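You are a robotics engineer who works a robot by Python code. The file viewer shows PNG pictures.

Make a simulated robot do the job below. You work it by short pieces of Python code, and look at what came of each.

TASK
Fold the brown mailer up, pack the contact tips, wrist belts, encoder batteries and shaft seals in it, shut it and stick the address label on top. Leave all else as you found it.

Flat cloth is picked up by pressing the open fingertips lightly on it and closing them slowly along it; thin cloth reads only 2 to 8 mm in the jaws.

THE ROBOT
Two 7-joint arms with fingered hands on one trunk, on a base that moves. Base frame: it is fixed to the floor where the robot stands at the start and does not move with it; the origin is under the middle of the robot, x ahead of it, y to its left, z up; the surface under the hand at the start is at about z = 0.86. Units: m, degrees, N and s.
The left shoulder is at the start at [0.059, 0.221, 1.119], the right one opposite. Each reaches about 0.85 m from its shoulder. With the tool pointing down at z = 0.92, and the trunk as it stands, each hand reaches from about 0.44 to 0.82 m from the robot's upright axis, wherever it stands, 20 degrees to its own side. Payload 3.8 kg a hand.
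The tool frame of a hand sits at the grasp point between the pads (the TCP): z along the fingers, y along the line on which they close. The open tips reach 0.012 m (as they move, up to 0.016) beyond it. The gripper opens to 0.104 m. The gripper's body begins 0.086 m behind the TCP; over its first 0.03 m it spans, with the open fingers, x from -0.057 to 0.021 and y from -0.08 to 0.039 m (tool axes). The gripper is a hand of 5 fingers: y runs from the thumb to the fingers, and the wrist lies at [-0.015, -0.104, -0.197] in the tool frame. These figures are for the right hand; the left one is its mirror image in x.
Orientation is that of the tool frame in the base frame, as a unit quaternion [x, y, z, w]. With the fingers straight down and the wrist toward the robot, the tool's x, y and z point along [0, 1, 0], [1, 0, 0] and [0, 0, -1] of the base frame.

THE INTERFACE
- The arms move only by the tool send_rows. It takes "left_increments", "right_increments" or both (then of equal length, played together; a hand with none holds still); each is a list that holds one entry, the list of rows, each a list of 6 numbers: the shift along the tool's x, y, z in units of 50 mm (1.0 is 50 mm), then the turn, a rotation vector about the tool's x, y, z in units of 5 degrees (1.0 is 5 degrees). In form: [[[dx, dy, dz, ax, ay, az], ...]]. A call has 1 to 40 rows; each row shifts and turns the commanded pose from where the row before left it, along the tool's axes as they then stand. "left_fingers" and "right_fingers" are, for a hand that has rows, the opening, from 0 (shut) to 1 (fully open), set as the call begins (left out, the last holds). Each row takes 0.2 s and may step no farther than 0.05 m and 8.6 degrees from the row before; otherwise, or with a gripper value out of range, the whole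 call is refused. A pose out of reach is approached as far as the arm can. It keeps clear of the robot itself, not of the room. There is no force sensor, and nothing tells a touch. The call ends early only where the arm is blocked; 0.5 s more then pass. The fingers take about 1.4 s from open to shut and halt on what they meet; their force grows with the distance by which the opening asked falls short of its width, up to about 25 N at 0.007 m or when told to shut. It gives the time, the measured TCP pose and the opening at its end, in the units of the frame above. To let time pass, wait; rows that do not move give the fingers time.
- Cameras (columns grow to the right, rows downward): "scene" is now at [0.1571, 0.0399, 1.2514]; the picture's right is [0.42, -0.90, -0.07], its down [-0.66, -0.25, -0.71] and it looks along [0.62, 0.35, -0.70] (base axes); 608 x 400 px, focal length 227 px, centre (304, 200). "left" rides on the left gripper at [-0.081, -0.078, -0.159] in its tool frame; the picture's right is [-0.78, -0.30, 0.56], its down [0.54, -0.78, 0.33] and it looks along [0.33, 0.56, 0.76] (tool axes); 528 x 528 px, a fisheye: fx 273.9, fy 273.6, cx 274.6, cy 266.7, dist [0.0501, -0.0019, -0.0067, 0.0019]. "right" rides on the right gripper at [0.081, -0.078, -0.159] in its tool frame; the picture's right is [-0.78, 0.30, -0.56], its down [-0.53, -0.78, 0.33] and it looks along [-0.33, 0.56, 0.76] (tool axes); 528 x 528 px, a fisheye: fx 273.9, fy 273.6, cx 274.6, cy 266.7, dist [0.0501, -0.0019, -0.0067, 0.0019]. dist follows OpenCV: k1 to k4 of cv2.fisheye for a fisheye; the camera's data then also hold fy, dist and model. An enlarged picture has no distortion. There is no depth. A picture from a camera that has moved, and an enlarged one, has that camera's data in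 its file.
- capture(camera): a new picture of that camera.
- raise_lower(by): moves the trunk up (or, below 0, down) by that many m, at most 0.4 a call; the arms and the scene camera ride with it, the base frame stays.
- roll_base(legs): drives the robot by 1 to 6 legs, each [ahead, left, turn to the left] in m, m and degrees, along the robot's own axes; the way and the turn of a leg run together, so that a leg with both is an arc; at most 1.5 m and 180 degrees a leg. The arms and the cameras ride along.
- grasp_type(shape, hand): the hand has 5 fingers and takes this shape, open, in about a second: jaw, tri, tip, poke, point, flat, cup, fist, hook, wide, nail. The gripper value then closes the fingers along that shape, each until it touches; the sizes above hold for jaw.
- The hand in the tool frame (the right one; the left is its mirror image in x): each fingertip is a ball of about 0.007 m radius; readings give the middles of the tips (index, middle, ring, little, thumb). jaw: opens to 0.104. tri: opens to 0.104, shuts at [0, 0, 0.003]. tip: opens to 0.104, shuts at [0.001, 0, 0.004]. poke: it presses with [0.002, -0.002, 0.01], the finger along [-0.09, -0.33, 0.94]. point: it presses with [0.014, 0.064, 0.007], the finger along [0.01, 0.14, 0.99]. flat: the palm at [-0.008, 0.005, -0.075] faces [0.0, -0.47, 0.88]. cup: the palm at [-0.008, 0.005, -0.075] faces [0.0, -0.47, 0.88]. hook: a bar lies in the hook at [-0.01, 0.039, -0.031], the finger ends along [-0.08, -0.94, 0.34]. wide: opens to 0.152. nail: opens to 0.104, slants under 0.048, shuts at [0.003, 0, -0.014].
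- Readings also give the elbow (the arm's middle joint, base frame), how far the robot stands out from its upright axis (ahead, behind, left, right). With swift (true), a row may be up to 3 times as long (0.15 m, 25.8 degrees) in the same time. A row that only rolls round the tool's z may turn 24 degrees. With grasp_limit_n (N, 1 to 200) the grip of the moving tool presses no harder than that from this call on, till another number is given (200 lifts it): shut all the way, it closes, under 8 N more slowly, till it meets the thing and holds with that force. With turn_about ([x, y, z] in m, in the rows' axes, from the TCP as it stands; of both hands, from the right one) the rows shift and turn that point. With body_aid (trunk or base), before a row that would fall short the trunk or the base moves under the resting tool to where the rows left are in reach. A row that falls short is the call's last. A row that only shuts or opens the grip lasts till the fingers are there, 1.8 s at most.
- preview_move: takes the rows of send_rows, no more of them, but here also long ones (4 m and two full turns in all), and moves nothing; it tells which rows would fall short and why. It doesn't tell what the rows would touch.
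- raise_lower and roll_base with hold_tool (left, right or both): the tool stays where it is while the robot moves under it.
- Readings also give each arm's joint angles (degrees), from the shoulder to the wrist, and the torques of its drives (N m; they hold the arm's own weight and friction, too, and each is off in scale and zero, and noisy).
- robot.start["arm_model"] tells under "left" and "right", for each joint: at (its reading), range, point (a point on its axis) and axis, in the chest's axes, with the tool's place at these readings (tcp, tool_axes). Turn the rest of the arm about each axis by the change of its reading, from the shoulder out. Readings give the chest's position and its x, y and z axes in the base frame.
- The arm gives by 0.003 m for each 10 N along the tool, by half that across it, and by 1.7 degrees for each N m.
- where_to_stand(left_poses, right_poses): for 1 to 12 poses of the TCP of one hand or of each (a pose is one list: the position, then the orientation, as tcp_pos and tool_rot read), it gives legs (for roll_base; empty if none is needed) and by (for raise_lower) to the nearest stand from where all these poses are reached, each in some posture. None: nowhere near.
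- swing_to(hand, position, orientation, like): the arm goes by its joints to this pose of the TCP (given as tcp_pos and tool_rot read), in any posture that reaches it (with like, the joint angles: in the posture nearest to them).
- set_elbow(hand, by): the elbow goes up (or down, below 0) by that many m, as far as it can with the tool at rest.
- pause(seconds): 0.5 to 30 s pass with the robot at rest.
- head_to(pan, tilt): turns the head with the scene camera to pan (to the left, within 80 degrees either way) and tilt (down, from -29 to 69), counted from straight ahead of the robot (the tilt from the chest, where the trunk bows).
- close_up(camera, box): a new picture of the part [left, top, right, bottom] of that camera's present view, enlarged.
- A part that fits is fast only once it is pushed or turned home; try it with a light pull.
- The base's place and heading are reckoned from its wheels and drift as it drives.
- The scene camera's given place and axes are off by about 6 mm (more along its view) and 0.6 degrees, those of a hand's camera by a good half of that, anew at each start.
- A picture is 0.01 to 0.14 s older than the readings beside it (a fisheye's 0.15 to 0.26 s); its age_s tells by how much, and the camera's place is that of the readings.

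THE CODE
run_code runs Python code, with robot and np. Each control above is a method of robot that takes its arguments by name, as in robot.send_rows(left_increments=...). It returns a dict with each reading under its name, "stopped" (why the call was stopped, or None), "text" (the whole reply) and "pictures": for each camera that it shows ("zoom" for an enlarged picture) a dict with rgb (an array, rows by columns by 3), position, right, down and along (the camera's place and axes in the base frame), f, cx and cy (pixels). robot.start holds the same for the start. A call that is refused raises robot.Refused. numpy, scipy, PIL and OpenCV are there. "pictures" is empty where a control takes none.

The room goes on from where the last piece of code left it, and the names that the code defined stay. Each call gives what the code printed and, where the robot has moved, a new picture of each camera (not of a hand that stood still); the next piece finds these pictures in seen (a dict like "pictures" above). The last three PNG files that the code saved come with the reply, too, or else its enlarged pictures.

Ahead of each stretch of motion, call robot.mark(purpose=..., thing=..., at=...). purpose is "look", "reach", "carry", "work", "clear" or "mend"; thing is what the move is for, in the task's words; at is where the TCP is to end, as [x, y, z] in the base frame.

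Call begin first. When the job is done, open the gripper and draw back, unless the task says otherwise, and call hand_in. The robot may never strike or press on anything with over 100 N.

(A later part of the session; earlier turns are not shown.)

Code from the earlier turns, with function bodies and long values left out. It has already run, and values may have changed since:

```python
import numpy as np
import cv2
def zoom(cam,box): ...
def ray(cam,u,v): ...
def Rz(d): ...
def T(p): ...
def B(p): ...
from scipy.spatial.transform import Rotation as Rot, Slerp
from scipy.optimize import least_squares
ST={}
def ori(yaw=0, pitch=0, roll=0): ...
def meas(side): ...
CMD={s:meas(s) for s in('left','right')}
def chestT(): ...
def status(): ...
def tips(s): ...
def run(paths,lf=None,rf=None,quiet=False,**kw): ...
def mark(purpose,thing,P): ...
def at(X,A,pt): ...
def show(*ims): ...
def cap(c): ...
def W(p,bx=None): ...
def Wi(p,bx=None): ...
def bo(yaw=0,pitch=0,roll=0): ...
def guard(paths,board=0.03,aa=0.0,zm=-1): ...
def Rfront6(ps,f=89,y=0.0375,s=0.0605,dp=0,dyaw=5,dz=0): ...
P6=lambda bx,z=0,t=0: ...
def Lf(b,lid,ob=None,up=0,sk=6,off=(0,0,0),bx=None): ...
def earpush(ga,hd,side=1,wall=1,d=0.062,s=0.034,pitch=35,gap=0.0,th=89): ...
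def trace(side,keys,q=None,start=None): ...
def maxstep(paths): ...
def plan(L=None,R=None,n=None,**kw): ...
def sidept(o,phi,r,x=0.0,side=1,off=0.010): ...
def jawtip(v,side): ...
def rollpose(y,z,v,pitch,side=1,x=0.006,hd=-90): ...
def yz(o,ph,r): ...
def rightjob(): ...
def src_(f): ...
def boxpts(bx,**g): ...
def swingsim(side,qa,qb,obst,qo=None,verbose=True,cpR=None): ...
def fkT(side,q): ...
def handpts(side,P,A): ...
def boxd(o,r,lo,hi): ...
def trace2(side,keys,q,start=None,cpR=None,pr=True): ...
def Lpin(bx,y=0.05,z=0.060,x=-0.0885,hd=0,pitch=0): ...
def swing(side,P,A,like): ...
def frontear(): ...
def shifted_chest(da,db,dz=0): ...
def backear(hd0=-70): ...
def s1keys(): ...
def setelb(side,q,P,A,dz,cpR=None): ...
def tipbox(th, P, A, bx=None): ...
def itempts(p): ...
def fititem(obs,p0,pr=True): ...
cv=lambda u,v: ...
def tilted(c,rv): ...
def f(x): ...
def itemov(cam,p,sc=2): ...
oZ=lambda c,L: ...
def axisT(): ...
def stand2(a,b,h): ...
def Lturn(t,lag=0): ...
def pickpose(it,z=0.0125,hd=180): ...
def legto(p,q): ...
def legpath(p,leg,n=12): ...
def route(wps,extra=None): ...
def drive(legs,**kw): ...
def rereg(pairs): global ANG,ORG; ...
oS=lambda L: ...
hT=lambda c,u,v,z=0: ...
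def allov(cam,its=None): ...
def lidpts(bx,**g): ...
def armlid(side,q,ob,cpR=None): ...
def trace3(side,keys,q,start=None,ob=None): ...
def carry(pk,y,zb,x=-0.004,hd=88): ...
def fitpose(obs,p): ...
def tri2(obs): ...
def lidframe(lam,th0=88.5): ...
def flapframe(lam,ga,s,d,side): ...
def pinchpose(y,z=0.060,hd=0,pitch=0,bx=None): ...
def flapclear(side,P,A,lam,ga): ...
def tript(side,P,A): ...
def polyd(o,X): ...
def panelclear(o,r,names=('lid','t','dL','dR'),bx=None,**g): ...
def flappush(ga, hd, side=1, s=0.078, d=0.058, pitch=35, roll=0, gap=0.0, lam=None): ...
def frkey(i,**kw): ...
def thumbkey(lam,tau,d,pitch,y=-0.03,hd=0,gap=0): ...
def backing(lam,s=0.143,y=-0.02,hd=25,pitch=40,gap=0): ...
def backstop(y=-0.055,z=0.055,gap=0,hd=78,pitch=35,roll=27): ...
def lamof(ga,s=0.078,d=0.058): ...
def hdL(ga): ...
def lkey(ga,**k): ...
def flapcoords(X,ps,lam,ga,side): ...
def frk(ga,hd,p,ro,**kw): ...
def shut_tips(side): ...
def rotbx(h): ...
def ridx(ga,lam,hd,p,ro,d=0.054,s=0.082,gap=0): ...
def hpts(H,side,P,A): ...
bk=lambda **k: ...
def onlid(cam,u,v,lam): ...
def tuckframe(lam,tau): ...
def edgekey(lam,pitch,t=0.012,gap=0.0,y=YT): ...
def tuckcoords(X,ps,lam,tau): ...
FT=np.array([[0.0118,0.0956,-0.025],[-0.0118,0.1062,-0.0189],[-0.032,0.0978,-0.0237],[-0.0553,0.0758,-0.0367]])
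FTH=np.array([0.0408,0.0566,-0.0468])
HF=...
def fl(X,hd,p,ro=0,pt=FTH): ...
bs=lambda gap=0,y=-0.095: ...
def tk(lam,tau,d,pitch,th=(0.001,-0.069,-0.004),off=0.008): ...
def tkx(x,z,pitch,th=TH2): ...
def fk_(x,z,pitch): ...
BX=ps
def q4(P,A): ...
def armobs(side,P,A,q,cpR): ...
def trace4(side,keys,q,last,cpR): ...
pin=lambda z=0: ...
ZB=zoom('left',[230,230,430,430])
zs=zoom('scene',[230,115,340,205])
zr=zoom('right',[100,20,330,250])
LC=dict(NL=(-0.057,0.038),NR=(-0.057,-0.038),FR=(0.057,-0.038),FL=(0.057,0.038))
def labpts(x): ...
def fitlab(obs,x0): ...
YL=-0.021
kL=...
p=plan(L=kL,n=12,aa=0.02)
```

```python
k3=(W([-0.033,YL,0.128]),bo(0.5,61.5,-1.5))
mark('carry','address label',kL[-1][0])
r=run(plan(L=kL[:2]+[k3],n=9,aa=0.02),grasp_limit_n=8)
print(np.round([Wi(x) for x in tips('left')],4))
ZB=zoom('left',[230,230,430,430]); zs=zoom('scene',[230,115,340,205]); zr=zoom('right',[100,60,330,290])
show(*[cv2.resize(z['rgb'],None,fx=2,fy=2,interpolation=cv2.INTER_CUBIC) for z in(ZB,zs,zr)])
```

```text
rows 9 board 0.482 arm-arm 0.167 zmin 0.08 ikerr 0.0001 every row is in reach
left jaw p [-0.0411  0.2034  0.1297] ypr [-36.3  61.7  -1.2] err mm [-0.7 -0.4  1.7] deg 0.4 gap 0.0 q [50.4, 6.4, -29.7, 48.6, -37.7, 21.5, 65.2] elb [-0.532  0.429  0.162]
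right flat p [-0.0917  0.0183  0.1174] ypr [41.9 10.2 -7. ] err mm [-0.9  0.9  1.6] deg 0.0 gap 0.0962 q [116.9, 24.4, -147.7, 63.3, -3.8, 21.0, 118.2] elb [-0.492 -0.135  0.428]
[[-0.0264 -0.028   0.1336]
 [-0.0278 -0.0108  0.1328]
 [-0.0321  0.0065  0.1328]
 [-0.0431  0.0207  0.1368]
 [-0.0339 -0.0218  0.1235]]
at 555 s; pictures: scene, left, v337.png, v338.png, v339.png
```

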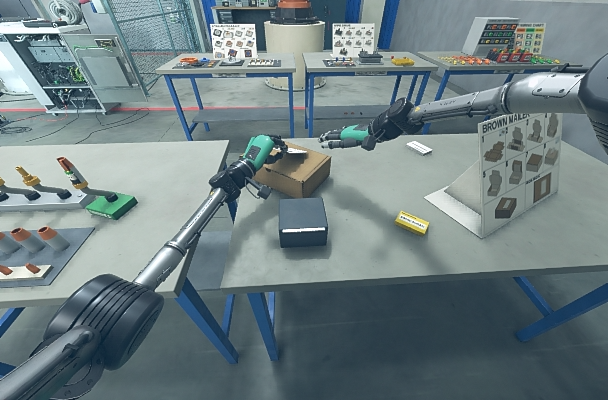

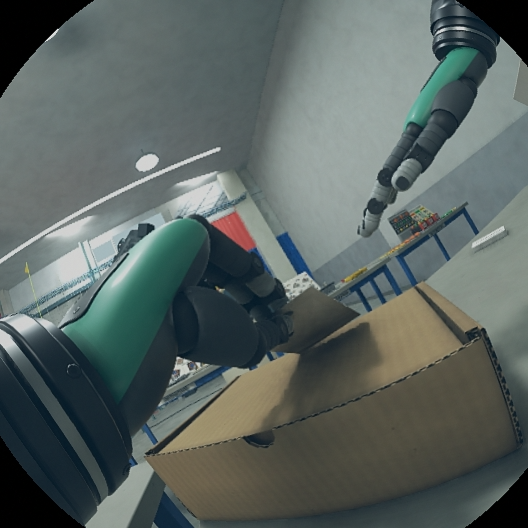

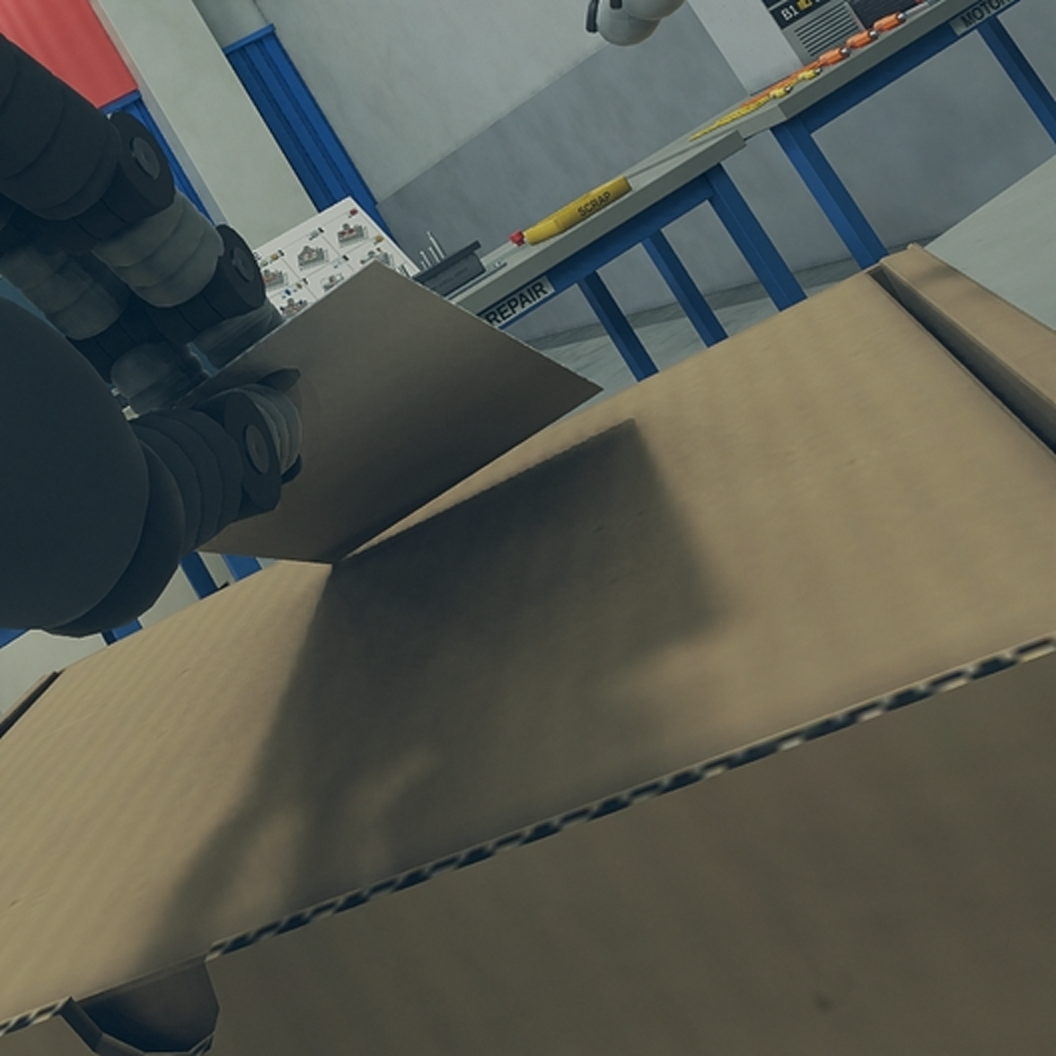

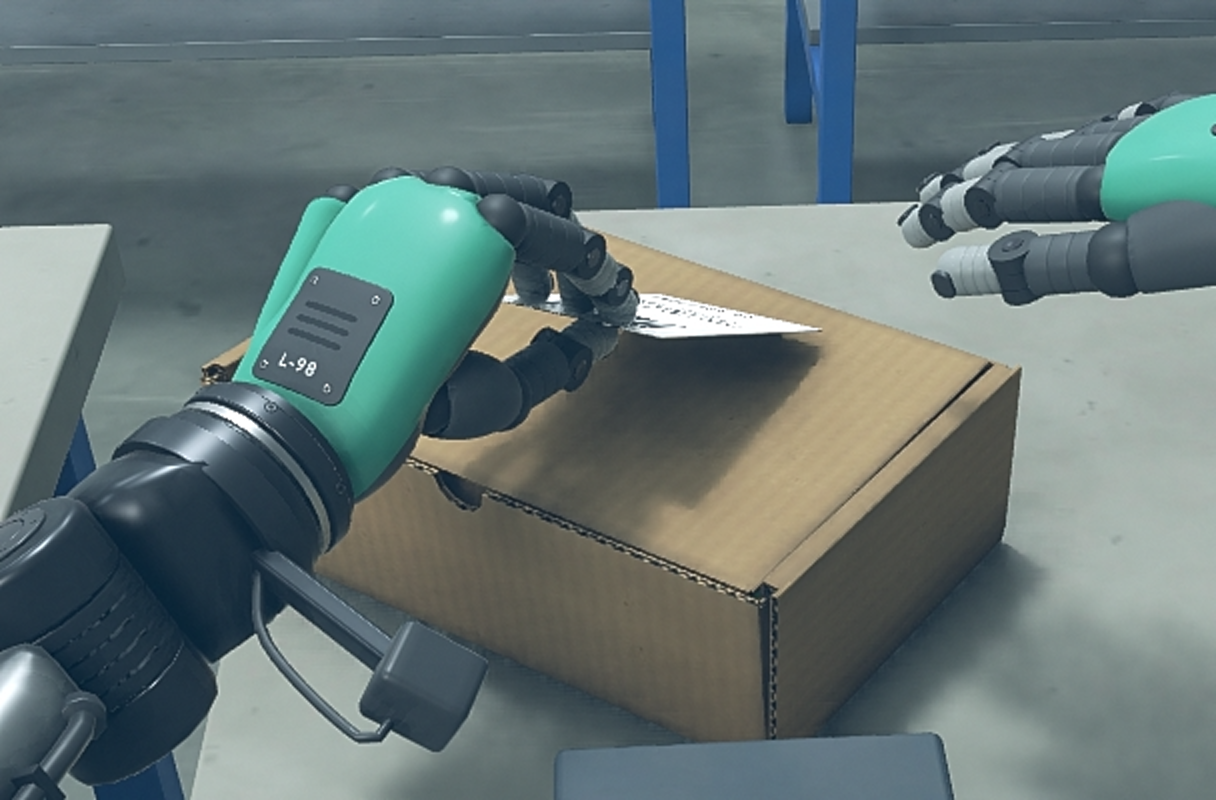

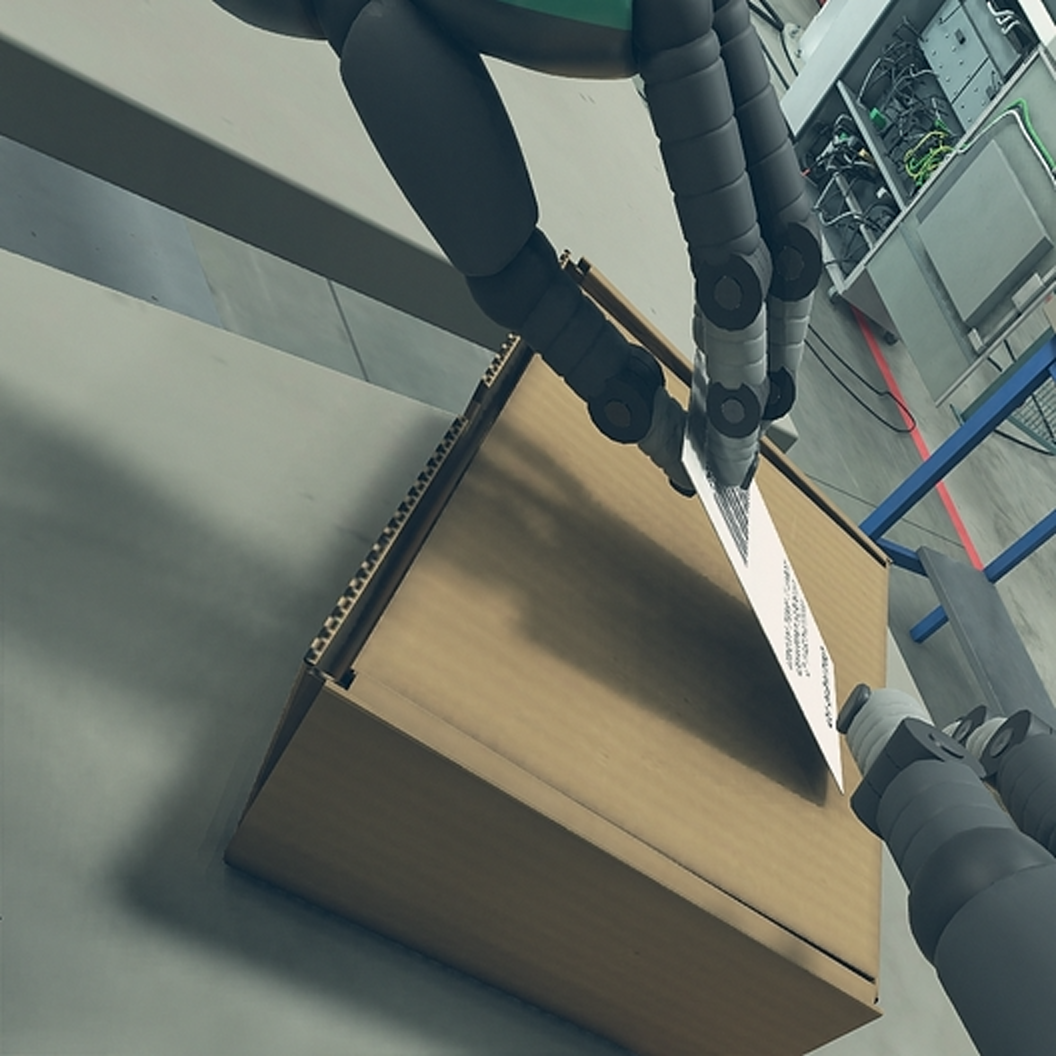

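```python
kL=[(W([-0.037,YL,0.115]),bo(0.5,60.5,2)),(W([-0.040,YL,0.103]),bo(0.5,59.5,4))]
pin=lambda z=0,x=0.049:at(W([x,-0.028,0.091+z]),bo(76,5,-9),FT[0])
o,rr=hpts(HF,'right',*pin(0)); print(np.round([Wi(x) for x in o[[0,4,8,12,16,17,18,19]]],3).tolist())
kR=[pin(0.022)]
trace4('right',kR+[pin(0)],np.array(ST['right_joint angles']),CMD['right'],chestT())
p=plan(L=kL,R=kR,n=7,aa=0.02)
r=run(p)
print(np.round([Wi(x) for x in tips('left')],4)); print(np.round([Wi(x) for x in tips('right')],4))
ZB=zoom('left',[230,200,430,400]); zs=zoom('scene',[240,115,340,195]); cr=cap('right'); zr=zoom('right',[150,40,380,270])
show(*[cv2.resize(z['rgb'],None,fx=2,fy=2,interpolation=cv2.INTER_CUBIC) for z in(ZB,zs,zr)])
```

```text
[[0.049, -0.028, 0.091], [0.075, -0.023, 0.09], [0.092, -0.036, 0.097], [0.107, -0.064, 0.111], [0.009, -0.06, 0.105], [0.007, -0.082, 0.114], [0.005, -0.104, 0.123], [0.004, -0.133, 0.139]]
[-0.04   0.077  0.082] [98, 4, -146, 25, -13, 34, 134] 0 [-0.46 -0.03  0.34] brd 0.158 (np.float64(0.111), np.float64(0.117))
[-0.04   0.077  0.06 ] [93, 2, -145, 19, -13, 35, 131] 0 [-0.46 -0.02  0.32] brd 0.226 (np.float64(0.09), np.float64(0.095))
rows 7 board 0.157 arm-arm 0.115 zmin 0.064 ikerr 0.0001 every row is in reach
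left jaw p [-0.0478  0.2071  0.1038] ypr [-36.3  59.7   3.9] err mm [-1.8 -0.9  0.8] deg 0.4 gap 0.0 q [48.1, 5.7, -27.3, 48.5, -44.0, 23.0, 63.3] elb [-0.538  0.425  0.157]
right flat p [-0.0418  0.0777  0.0821] ypr [39.7  5.1 -9. ] err mm [-1.9  0.4  0.1] deg 0.3 gap 0.0962 q [98.5, 6.5, -139.2, 28.6, -22.4, 32.6, 136.4] elb [-0.463 -0.044  0.345]
[[-0.0338 -0.0294  0.1069]
 [-0.0353 -0.0122  0.1077]
 [-0.0395  0.005   0.1093]
 [-0.0504  0.0188  0.115 ]
 [-0.0417 -0.0224  0.0977]]
[[ 0.0468 -0.0288  0.1133]
 [ 0.0717 -0.0228  0.1131]
 [ 0.0893 -0.0361  0.1219]
 [ 0.104  -0.0651  0.1336]
 [ 0.0076 -0.0597  0.1276]]
at 557 s; pictures: scene, right, left, v340.png, v341.png, v342.png
```

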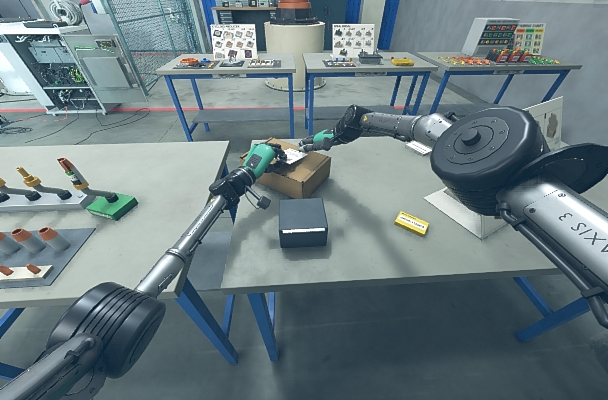

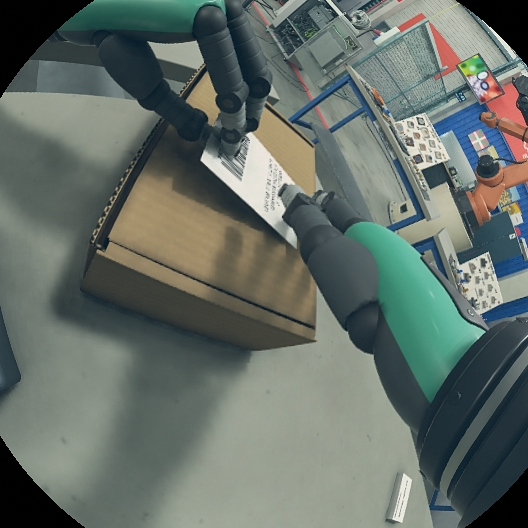

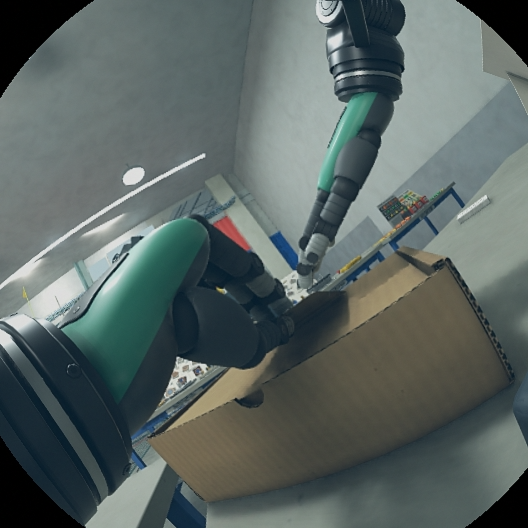

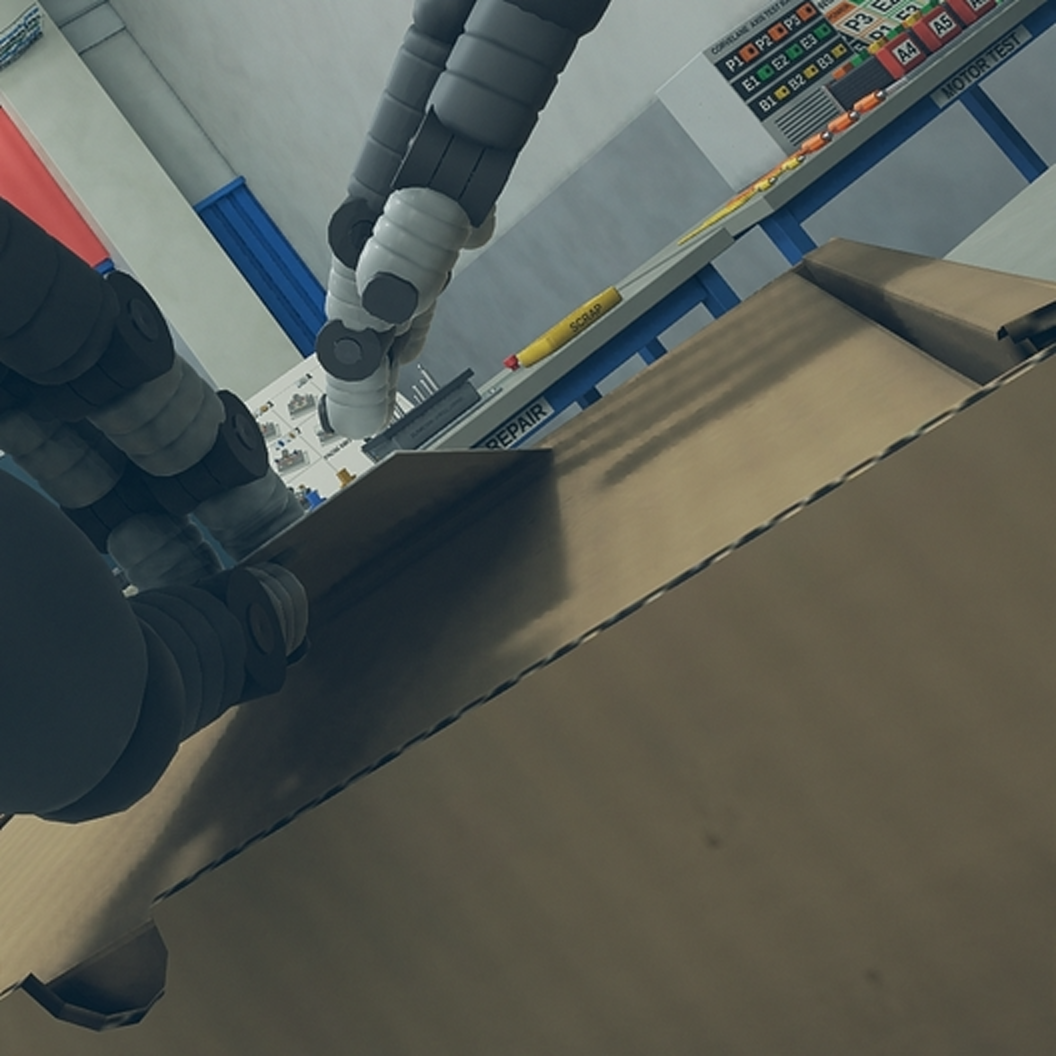

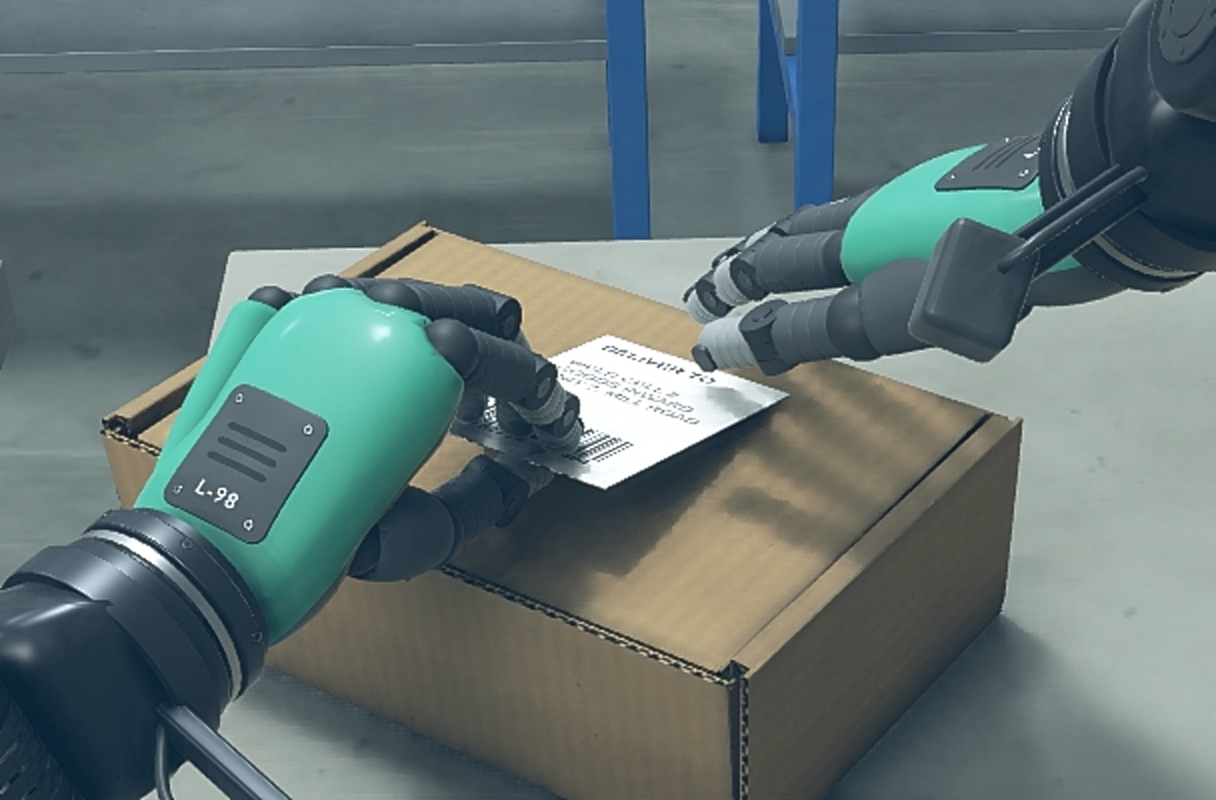

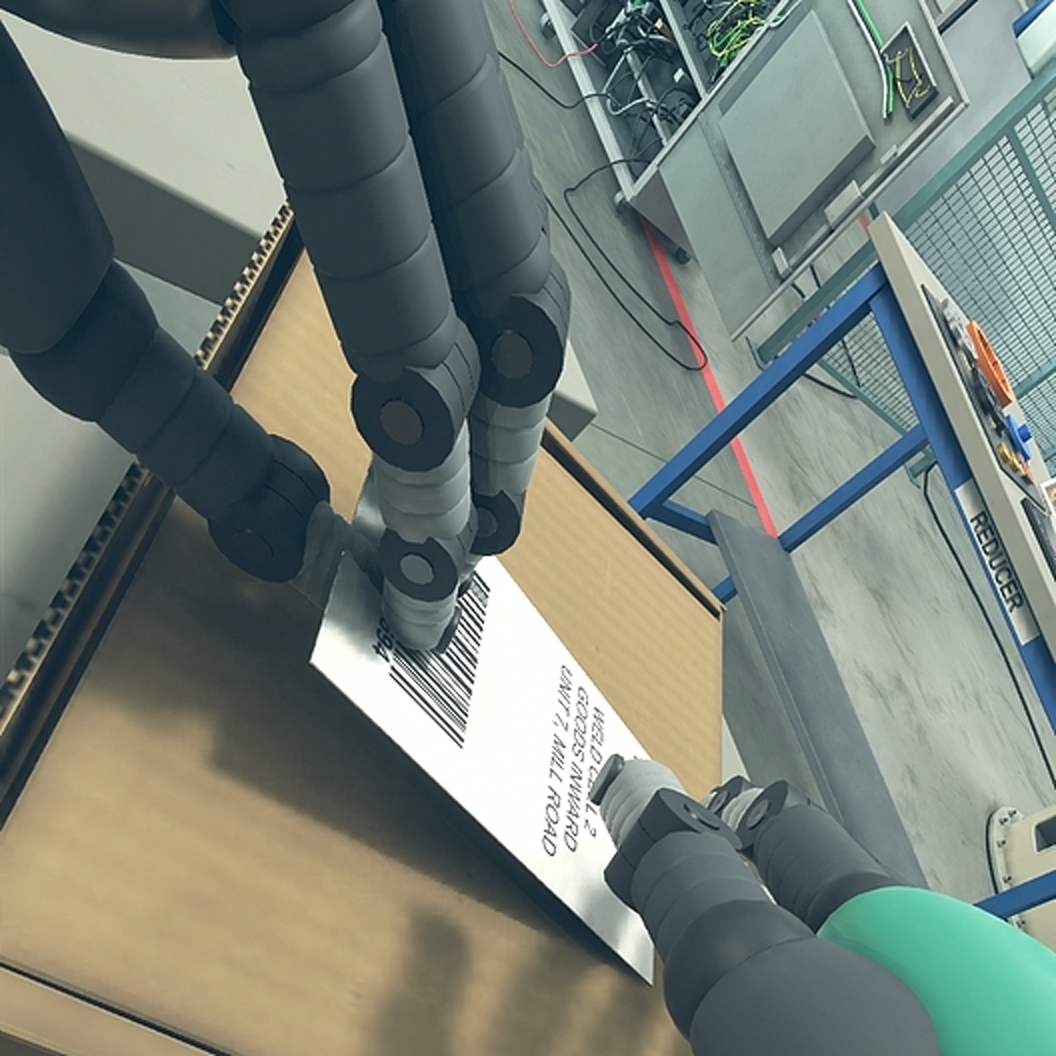

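```python
xl=fitlab([(ZB,'NR',397,451,1),(ZB,'FR',554,450,1),(zr,'FR',653,985,1),(zr,'NR',310,661,1),(zs,'NR',605,489,.4),(zs,'FR',790,394,.4),(zs,'FL',607,335,.4)],[0.005,-0.02,0.092,0,12,0])
print([np.round(Wi(hT(zs,u,v,z)),4).tolist() for u,v,z in[(790,394,0.080),(607,335,0.080),(992,412,0.081),(723,670,0.077),(432,234,0.081)]])
```

```text
label [ 0.0068 -0.0164  0.0884  1.1922 11.7605 -4.1066] res [2.1 3.1 3.6 2.6 2.2 2.5 1.5]
{'NL': [-0.0504, 0.0204, 0.0973], 'NR': [-0.0477, -0.0554, 0.1027], 'FR': [0.0639, -0.0531, 0.0794], 'FL': [0.0612, 0.0227, 0.0741]}
[[0.0532, -0.055, 0.08], [0.051, 0.0198, 0.08], [0.0795, -0.1184, 0.081], [-0.083, -0.1177, 0.077], [0.0741, 0.1169, 0.081]]
at 557 s; pictures: none, as the robot has not moved
```

```python
pin=lambda z=0,x=0.052:at(W([x,-0.037,0.089+z]),bo(76,4,-9),FT[0])
kR=[pin(0.008),pin(-0.0045)]
mark('work','address label',kR[-1][0])
r=run(plan(R=kR,n=5,aa=0.02))
print(np.round([Wi(x) for x in tips('right')],4),ST['right_fingertips'])
zs=zoom('scene',[240,115,340,195]); ZB=zoom('left',[260,230,400,370])
show(*[cv2.resize(z['rgb'],None,fx=2,fy=2,interpolation=cv2.INTER_CUBIC) for z in(ZB,zs)])
```

```text
rows 5 board 0.218 arm-arm 0.114 zmin 0.091 ikerr 0.0 every row is in reach
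left jaw p [-0.048   0.2069  0.1041] ypr [-36.3  59.8   4. ] err mm [-2.  -1.1  1.1] deg 0.4 gap 0.0 q [48.1, 5.6, -27.2, 48.3, -44.0, 23.1, 63.1] elb [-0.538  0.425  0.156]
right flat p [-0.0446  0.0682  0.0577] ypr [39.3  4.2 -9. ] err mm [-1.1  0.2  2.6] deg 0.2 gap 0.0 q [92.7, 7.3, -127.5, 24.2, -36.0, 34.5, 138.1] elb [-0.462 -0.04   0.321]
[[ 0.0515 -0.0353  0.0883]
 [ 0.0764 -0.0323  0.0873]
 [ 0.0937 -0.0452  0.096 ]
 [ 0.1081 -0.0742  0.1081]
 [ 0.0117 -0.068   0.1024]] [[0.0119, 0.098, -0.0257], [-0.0111, 0.1066, -0.0205], [-0.0321, 0.0988, -0.0265], [-0.0548, 0.0749, -0.037], [0.0399, 0.0581, -0.0474]]
at 559 s; pictures: scene, right, v343.png, v344.png
```

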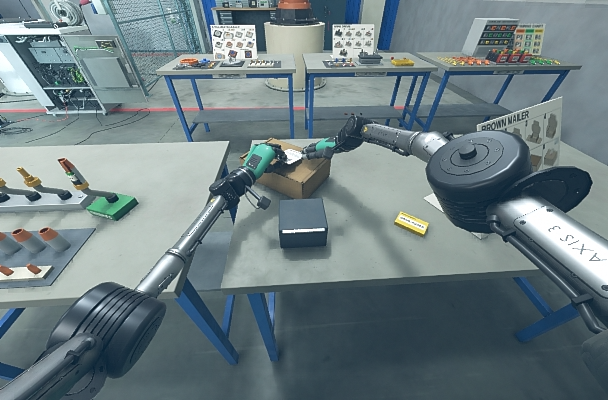

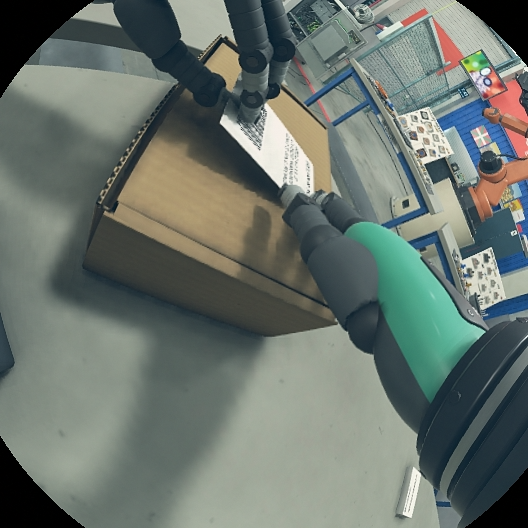

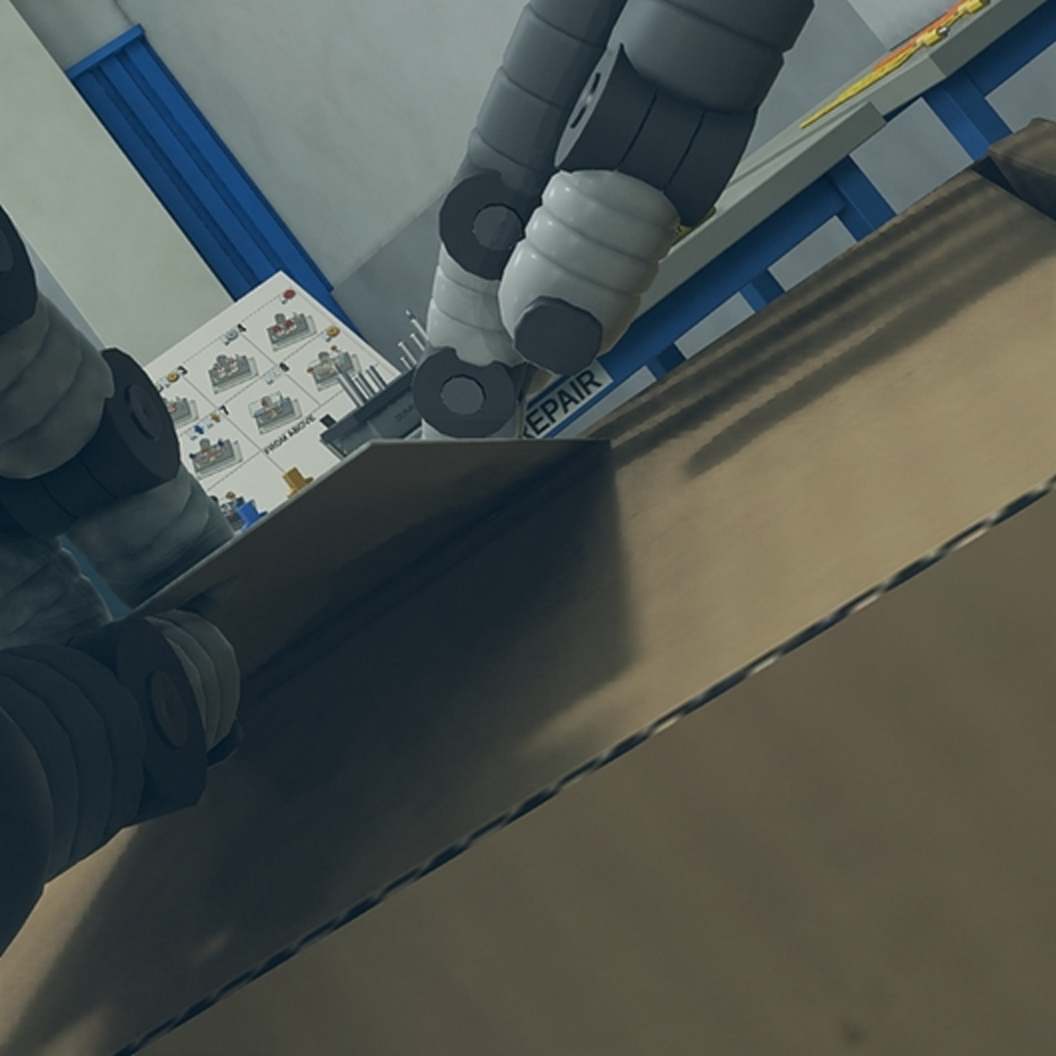

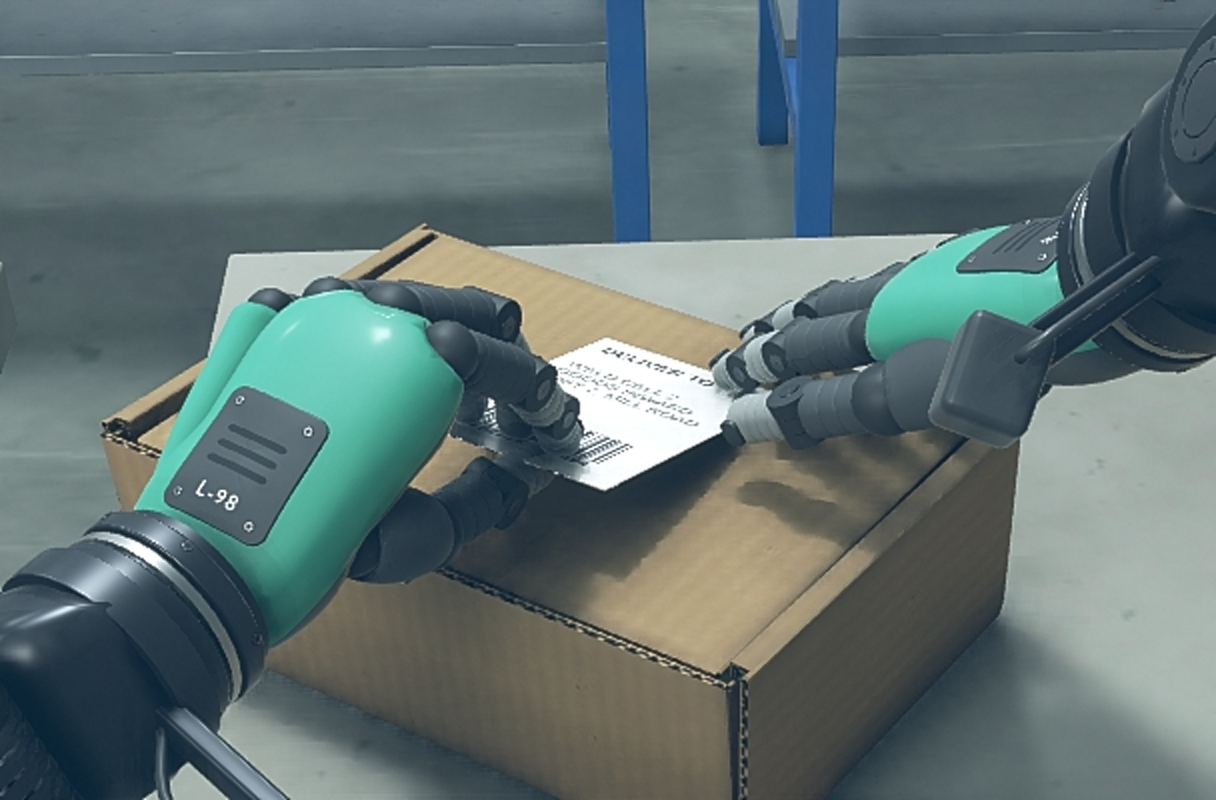

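```python
status()
zoom('scene',[240,115,340,195]); zoom('left',[230,200,430,400]); zoom('right',[150,40,380,270])
```

```text
left jaw p [-0.048   0.2069  0.1041] ypr [-36.3  59.8   4. ] err mm [-2.  -1.1  1.1] deg 0.4 gap 0.0 q [48.1, 5.6, -27.2, 48.3, -44.0, 23.1, 63.1] elb [-0.538  0.425  0.156]
right flat p [-0.0446  0.0682  0.0577] ypr [39.3  4.2 -9. ] err mm [-1.1  0.2  2.6] deg 0.2 gap 0.0 q [92.7, 7.3, -127.5, 24.2, -36.0, 34.5, 138.1] elb [-0.462 -0.04   0.321]
at 559 s; pictures: 1115_zoom.png, 1116_zoom.png, 1117_zoom.png
```

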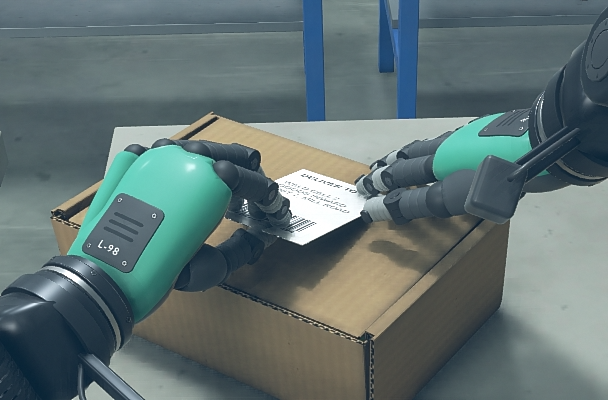

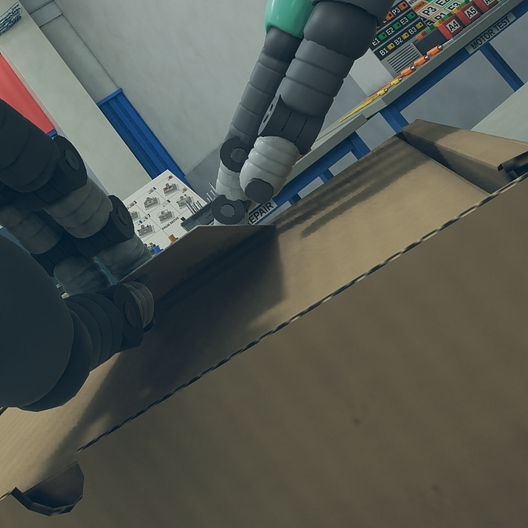

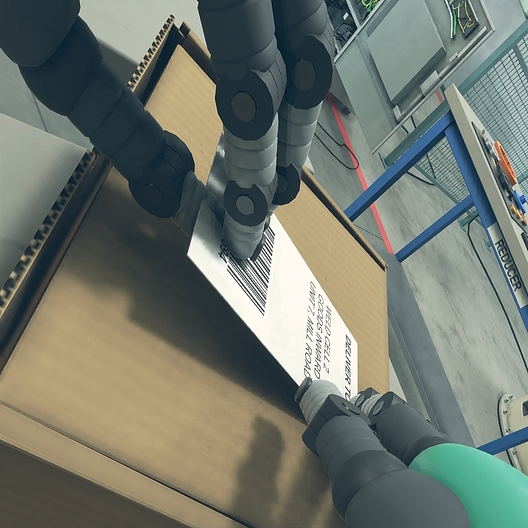

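```python
P0,A0=CMD['left']
print(np.round(Rz(-BX[2])@A0,2) if callable(Rz) else '', Wi(P0))
Pb=Wi(P0)
keys=[(W(Pb+np.array([-0.004,0,0.002])),A0),(W(Pb+np.array([-0.032,0,0.006])),A0)]
path=[(W(Pb+np.array([0,0,0.001])),A0),(W(Pb+np.array([-0.001,0,0.002])),A0)]+[(W(Pb+np.array([-d,0,0.002+0.004*d/0.034])),A0) for d in (0.005,0.011,0.018,0.026,0.032,0.034)]
guard({'left':path})
mark('clear','address label',path[-1][0])
run({'left':path},lf=0.13)
zoom('scene',[240,115,340,195]); zoom('left',[230,200,430,400]); zoom('right',[150,40,380,270])
```

```text
[[-0.01  0.51  0.86]
 [ 1.   -0.06  0.04]
 [ 0.07  0.86 -0.51]] [-0.04  -0.021  0.103]
rows 8 board 0.496 arm-arm 0.117 zmin 0.065 ikerr 0.0001 every row is in reach
left jaw p [-0.0753  0.2287  0.1096] ypr [-36.2  59.5   4. ] err mm [-1.9  0.5  0.6] deg 0.1 gap 0.0137 q [42.4, 13.7, -31.3, 62.3, -44.2, 18.2, 70.0] elb [-0.561  0.464  0.139]
right flat p [-0.044   0.0684  0.0575] ypr [39.2  4.4 -8.9] err mm [-0.5  0.4  2.4] deg 0.5 gap 0.0959 q [92.4, 7.0, -127.3, 23.5, -35.7, 34.6, 137.6] elb [-0.462 -0.039  0.322]
at 561 s; pictures: scene, right, left, 1120_zoom.png, 1121_zoom.png, 1122_zoom.png
```

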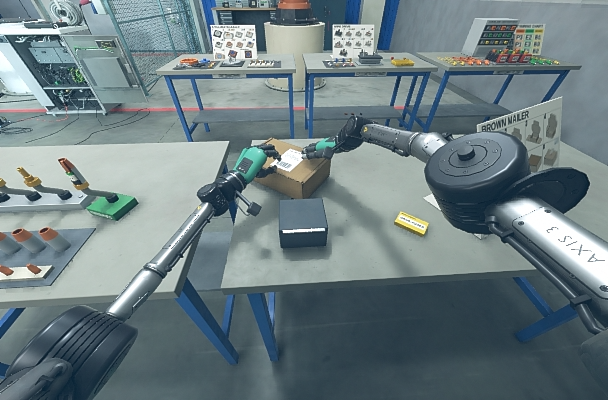

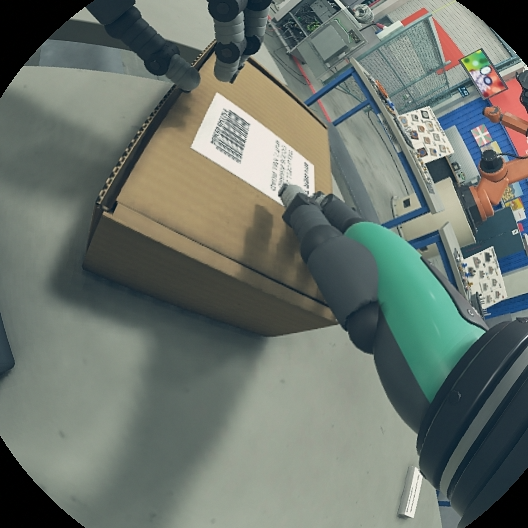

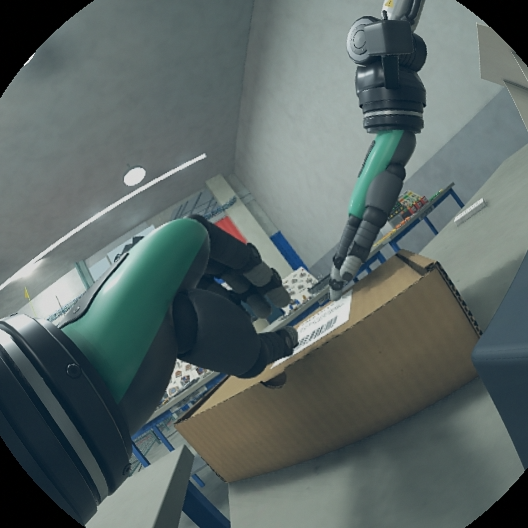

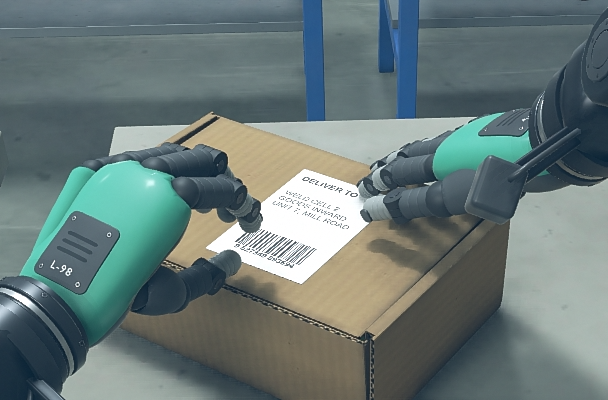

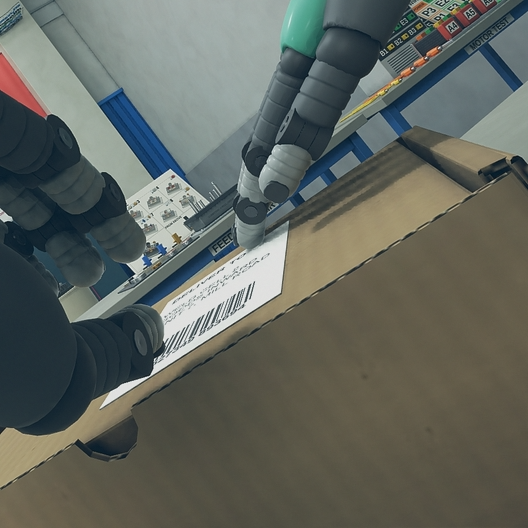

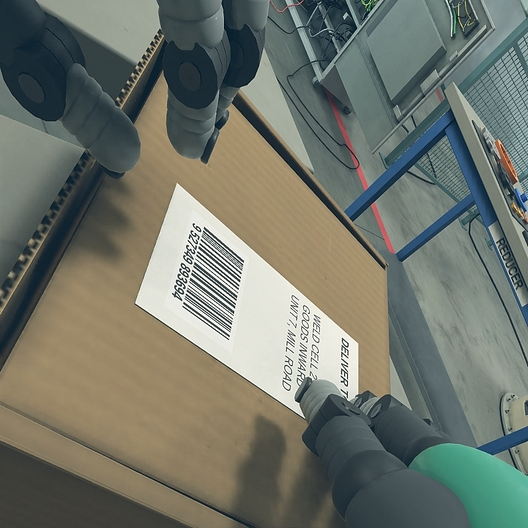

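```python
def ray_z(pic,u,v,z):
    d=np.array(pic['along'])+np.array(pic['right'])*(u-pic['cx'])/pic['f']+np.array(pic['down'])*(v-pic['cy'])/pic['f']
    o=T(pic['position']); d=T(np.array(pic['position'])+d)-o
    return o+d*(z-o[2])/d[2]
zs=zoom('scene',[240,115,340,195]); zr=zoom('right',[150,40,380,270])
for u,v in((302,169),(206,247),(302,284)): print('scene',np.round(Wi(ray_z(zs,u,v,0.079)),4))
for u,v in((177,183),(135,303),(358,343)): print('right',np.round(Wi(ray_z(zr,u,v,0.079)),4))
print(np.round(FT,3),FTH)
print('L tips',np.round([Wi(t) for t in tips('left')],3))
print('R tips',np.round([Wi(t) for t in tips('right')],3))
```

```text
scene [0.0515 0.0214 0.079 ]
scene [-0.0627  0.0152  0.079 ]
scene [-0.0619 -0.06    0.079 ]
right [-0.0544  0.023   0.079 ]
right [-0.0533 -0.0555  0.079 ]
right [0.0672 0.032  0.079 ]
[[ 0.012  0.096 -0.025]
 [-0.012  0.106 -0.019]
 [-0.032  0.098 -0.024]
 [-0.055  0.076 -0.037]] [ 0.0408  0.0566 -0.0468]
L tips [[-0.065 -0.028  0.119]
 [-0.065 -0.011  0.121]
 [-0.069  0.006  0.123]
 [-0.078  0.02   0.132]
 [-0.08  -0.02   0.096]]
R tips [[ 0.051 -0.037  0.087]
 [ 0.077 -0.032  0.088]
 [ 0.094 -0.045  0.096]
 [ 0.109 -0.074  0.108]
 [ 0.012 -0.068  0.102]]
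at 561 s; pictures: 1124_zoom.png, 1125_zoom.png
```

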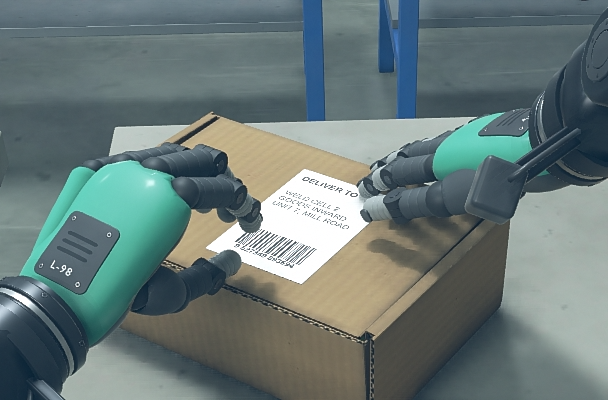

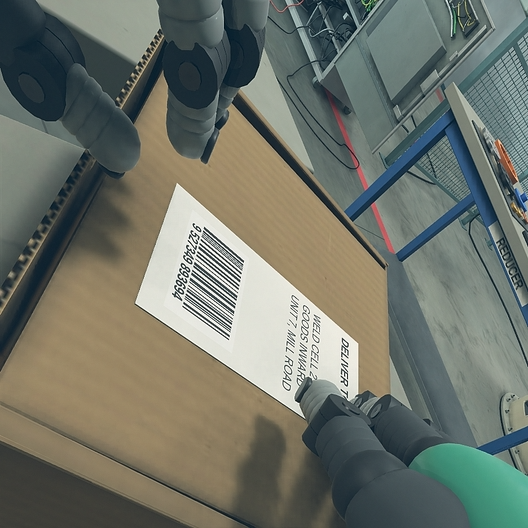

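```python
cpR=chestT()
qL=np.array(ST['left_joint angles']); qR=np.array(ST['right_joint angles'])
kL=[(W([-0.05,-0.02,0.122]),bo(0,40,2)),(W([-0.002,-0.018,0.108]),bo(0,5,0)),(W([-0.002,-0.018,0.087]),bo(0,5,0)),(W([-0.002,0.005,0.09]),bo(0,0,0)),(W([-0.002,-0.04,0.09]),bo(0,0,0))]
trace4('left',kL,qL,CMD['left'],cpR)
PR,AR=CMD['right']
kR=[(PR+np.array([-0.01,-0.01,0.04]),AR),(np.array([-0.15,-0.02,0.16]),ori(25,15,-5)),(np.array([-0.30,-0.03,0.19]),ori(10,25,0))]
trace4('right',kR,qR,CMD['right'],cpR)
print(ST['chest'] if 'chest' in ST else [k for k in ST.keys()])
```

```text
[-0.053  0.215  0.122] [80, 25, -91, 59, -34, 1, 114] 0 [-0.49  0.51  0.28] brd 0.482 (np.float64(0.082), np.float64(0.132))
[-0.014  0.188  0.108] [92, -7, -128, 12, -34, 36, 150] 32 [-0.47  0.35  0.32] brd 0.413 (np.float64(0.14), np.float64(0.141))
[-0.014  0.188  0.087] [88, -6, -110, 12, -54, 36, 151] 35 [-0.47  0.35  0.31] brd 0.413 (np.float64(0.116), np.float64(0.117))
[-0.     0.206  0.09 ] [87, -5, -97, 12, -70, 40, 154] 50 [-0.47  0.36  0.31] brd 0.415 (np.float64(0.12), np.float64(0.118))
[-0.027  0.17   0.09 ] [87, -8, -92, 12, -79, 42, 158] 37 [-0.48  0.34  0.31] brd 0.39 (np.float64(0.118), np.float64(0.12))
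[-0.054  0.058  0.095] [101, 13, -131, 38, -38, 32, 144] 0 [-0.46 -0.08  0.37] brd 0.208 (np.float64(0.125), np.float64(0.131))
[-0.15 -0.02  0.16] [130, 41, -146, 88, -55, 11, 171] 12 [-0.55 -0.21  0.46] brd 0.15 (np.float64(0.178), np.float64(0.198))
[-0.3  -0.03  0.19] [-13, 146, -1, 137, -3, -33, 145] 0 [-0.65 -0.2   0.57] brd 0.151 (np.float64(0.192), np.float64(0.213))
['stopped', 'clock', 'left_tcp_pos', 'left_tool_rot', 'left_finger_gap', 'left_shape', 'left_fingertips', 'left_joint angles', 'left_joint torques', 'left_elbow', 'right_tcp_pos', 'right_tool_rot', 'right_finger_gap', 'right_shape', 'right_fingertips', 'right_joint angles', 'right_joint torques', 'right_elbow', 'trunk travel left (down, up)', 'robot x, y, heading', 'stands out', 'chest position', 'chest axes', 'head pan, tilt', 'arm_model', "left joints allow a turn about the tool's z of", "right joints allow a turn about the tool's z of", 'left hand out of reach, approached as far as the arm can', 'cut short']
at 561 s; pictures: none, as the robot has not moved
```

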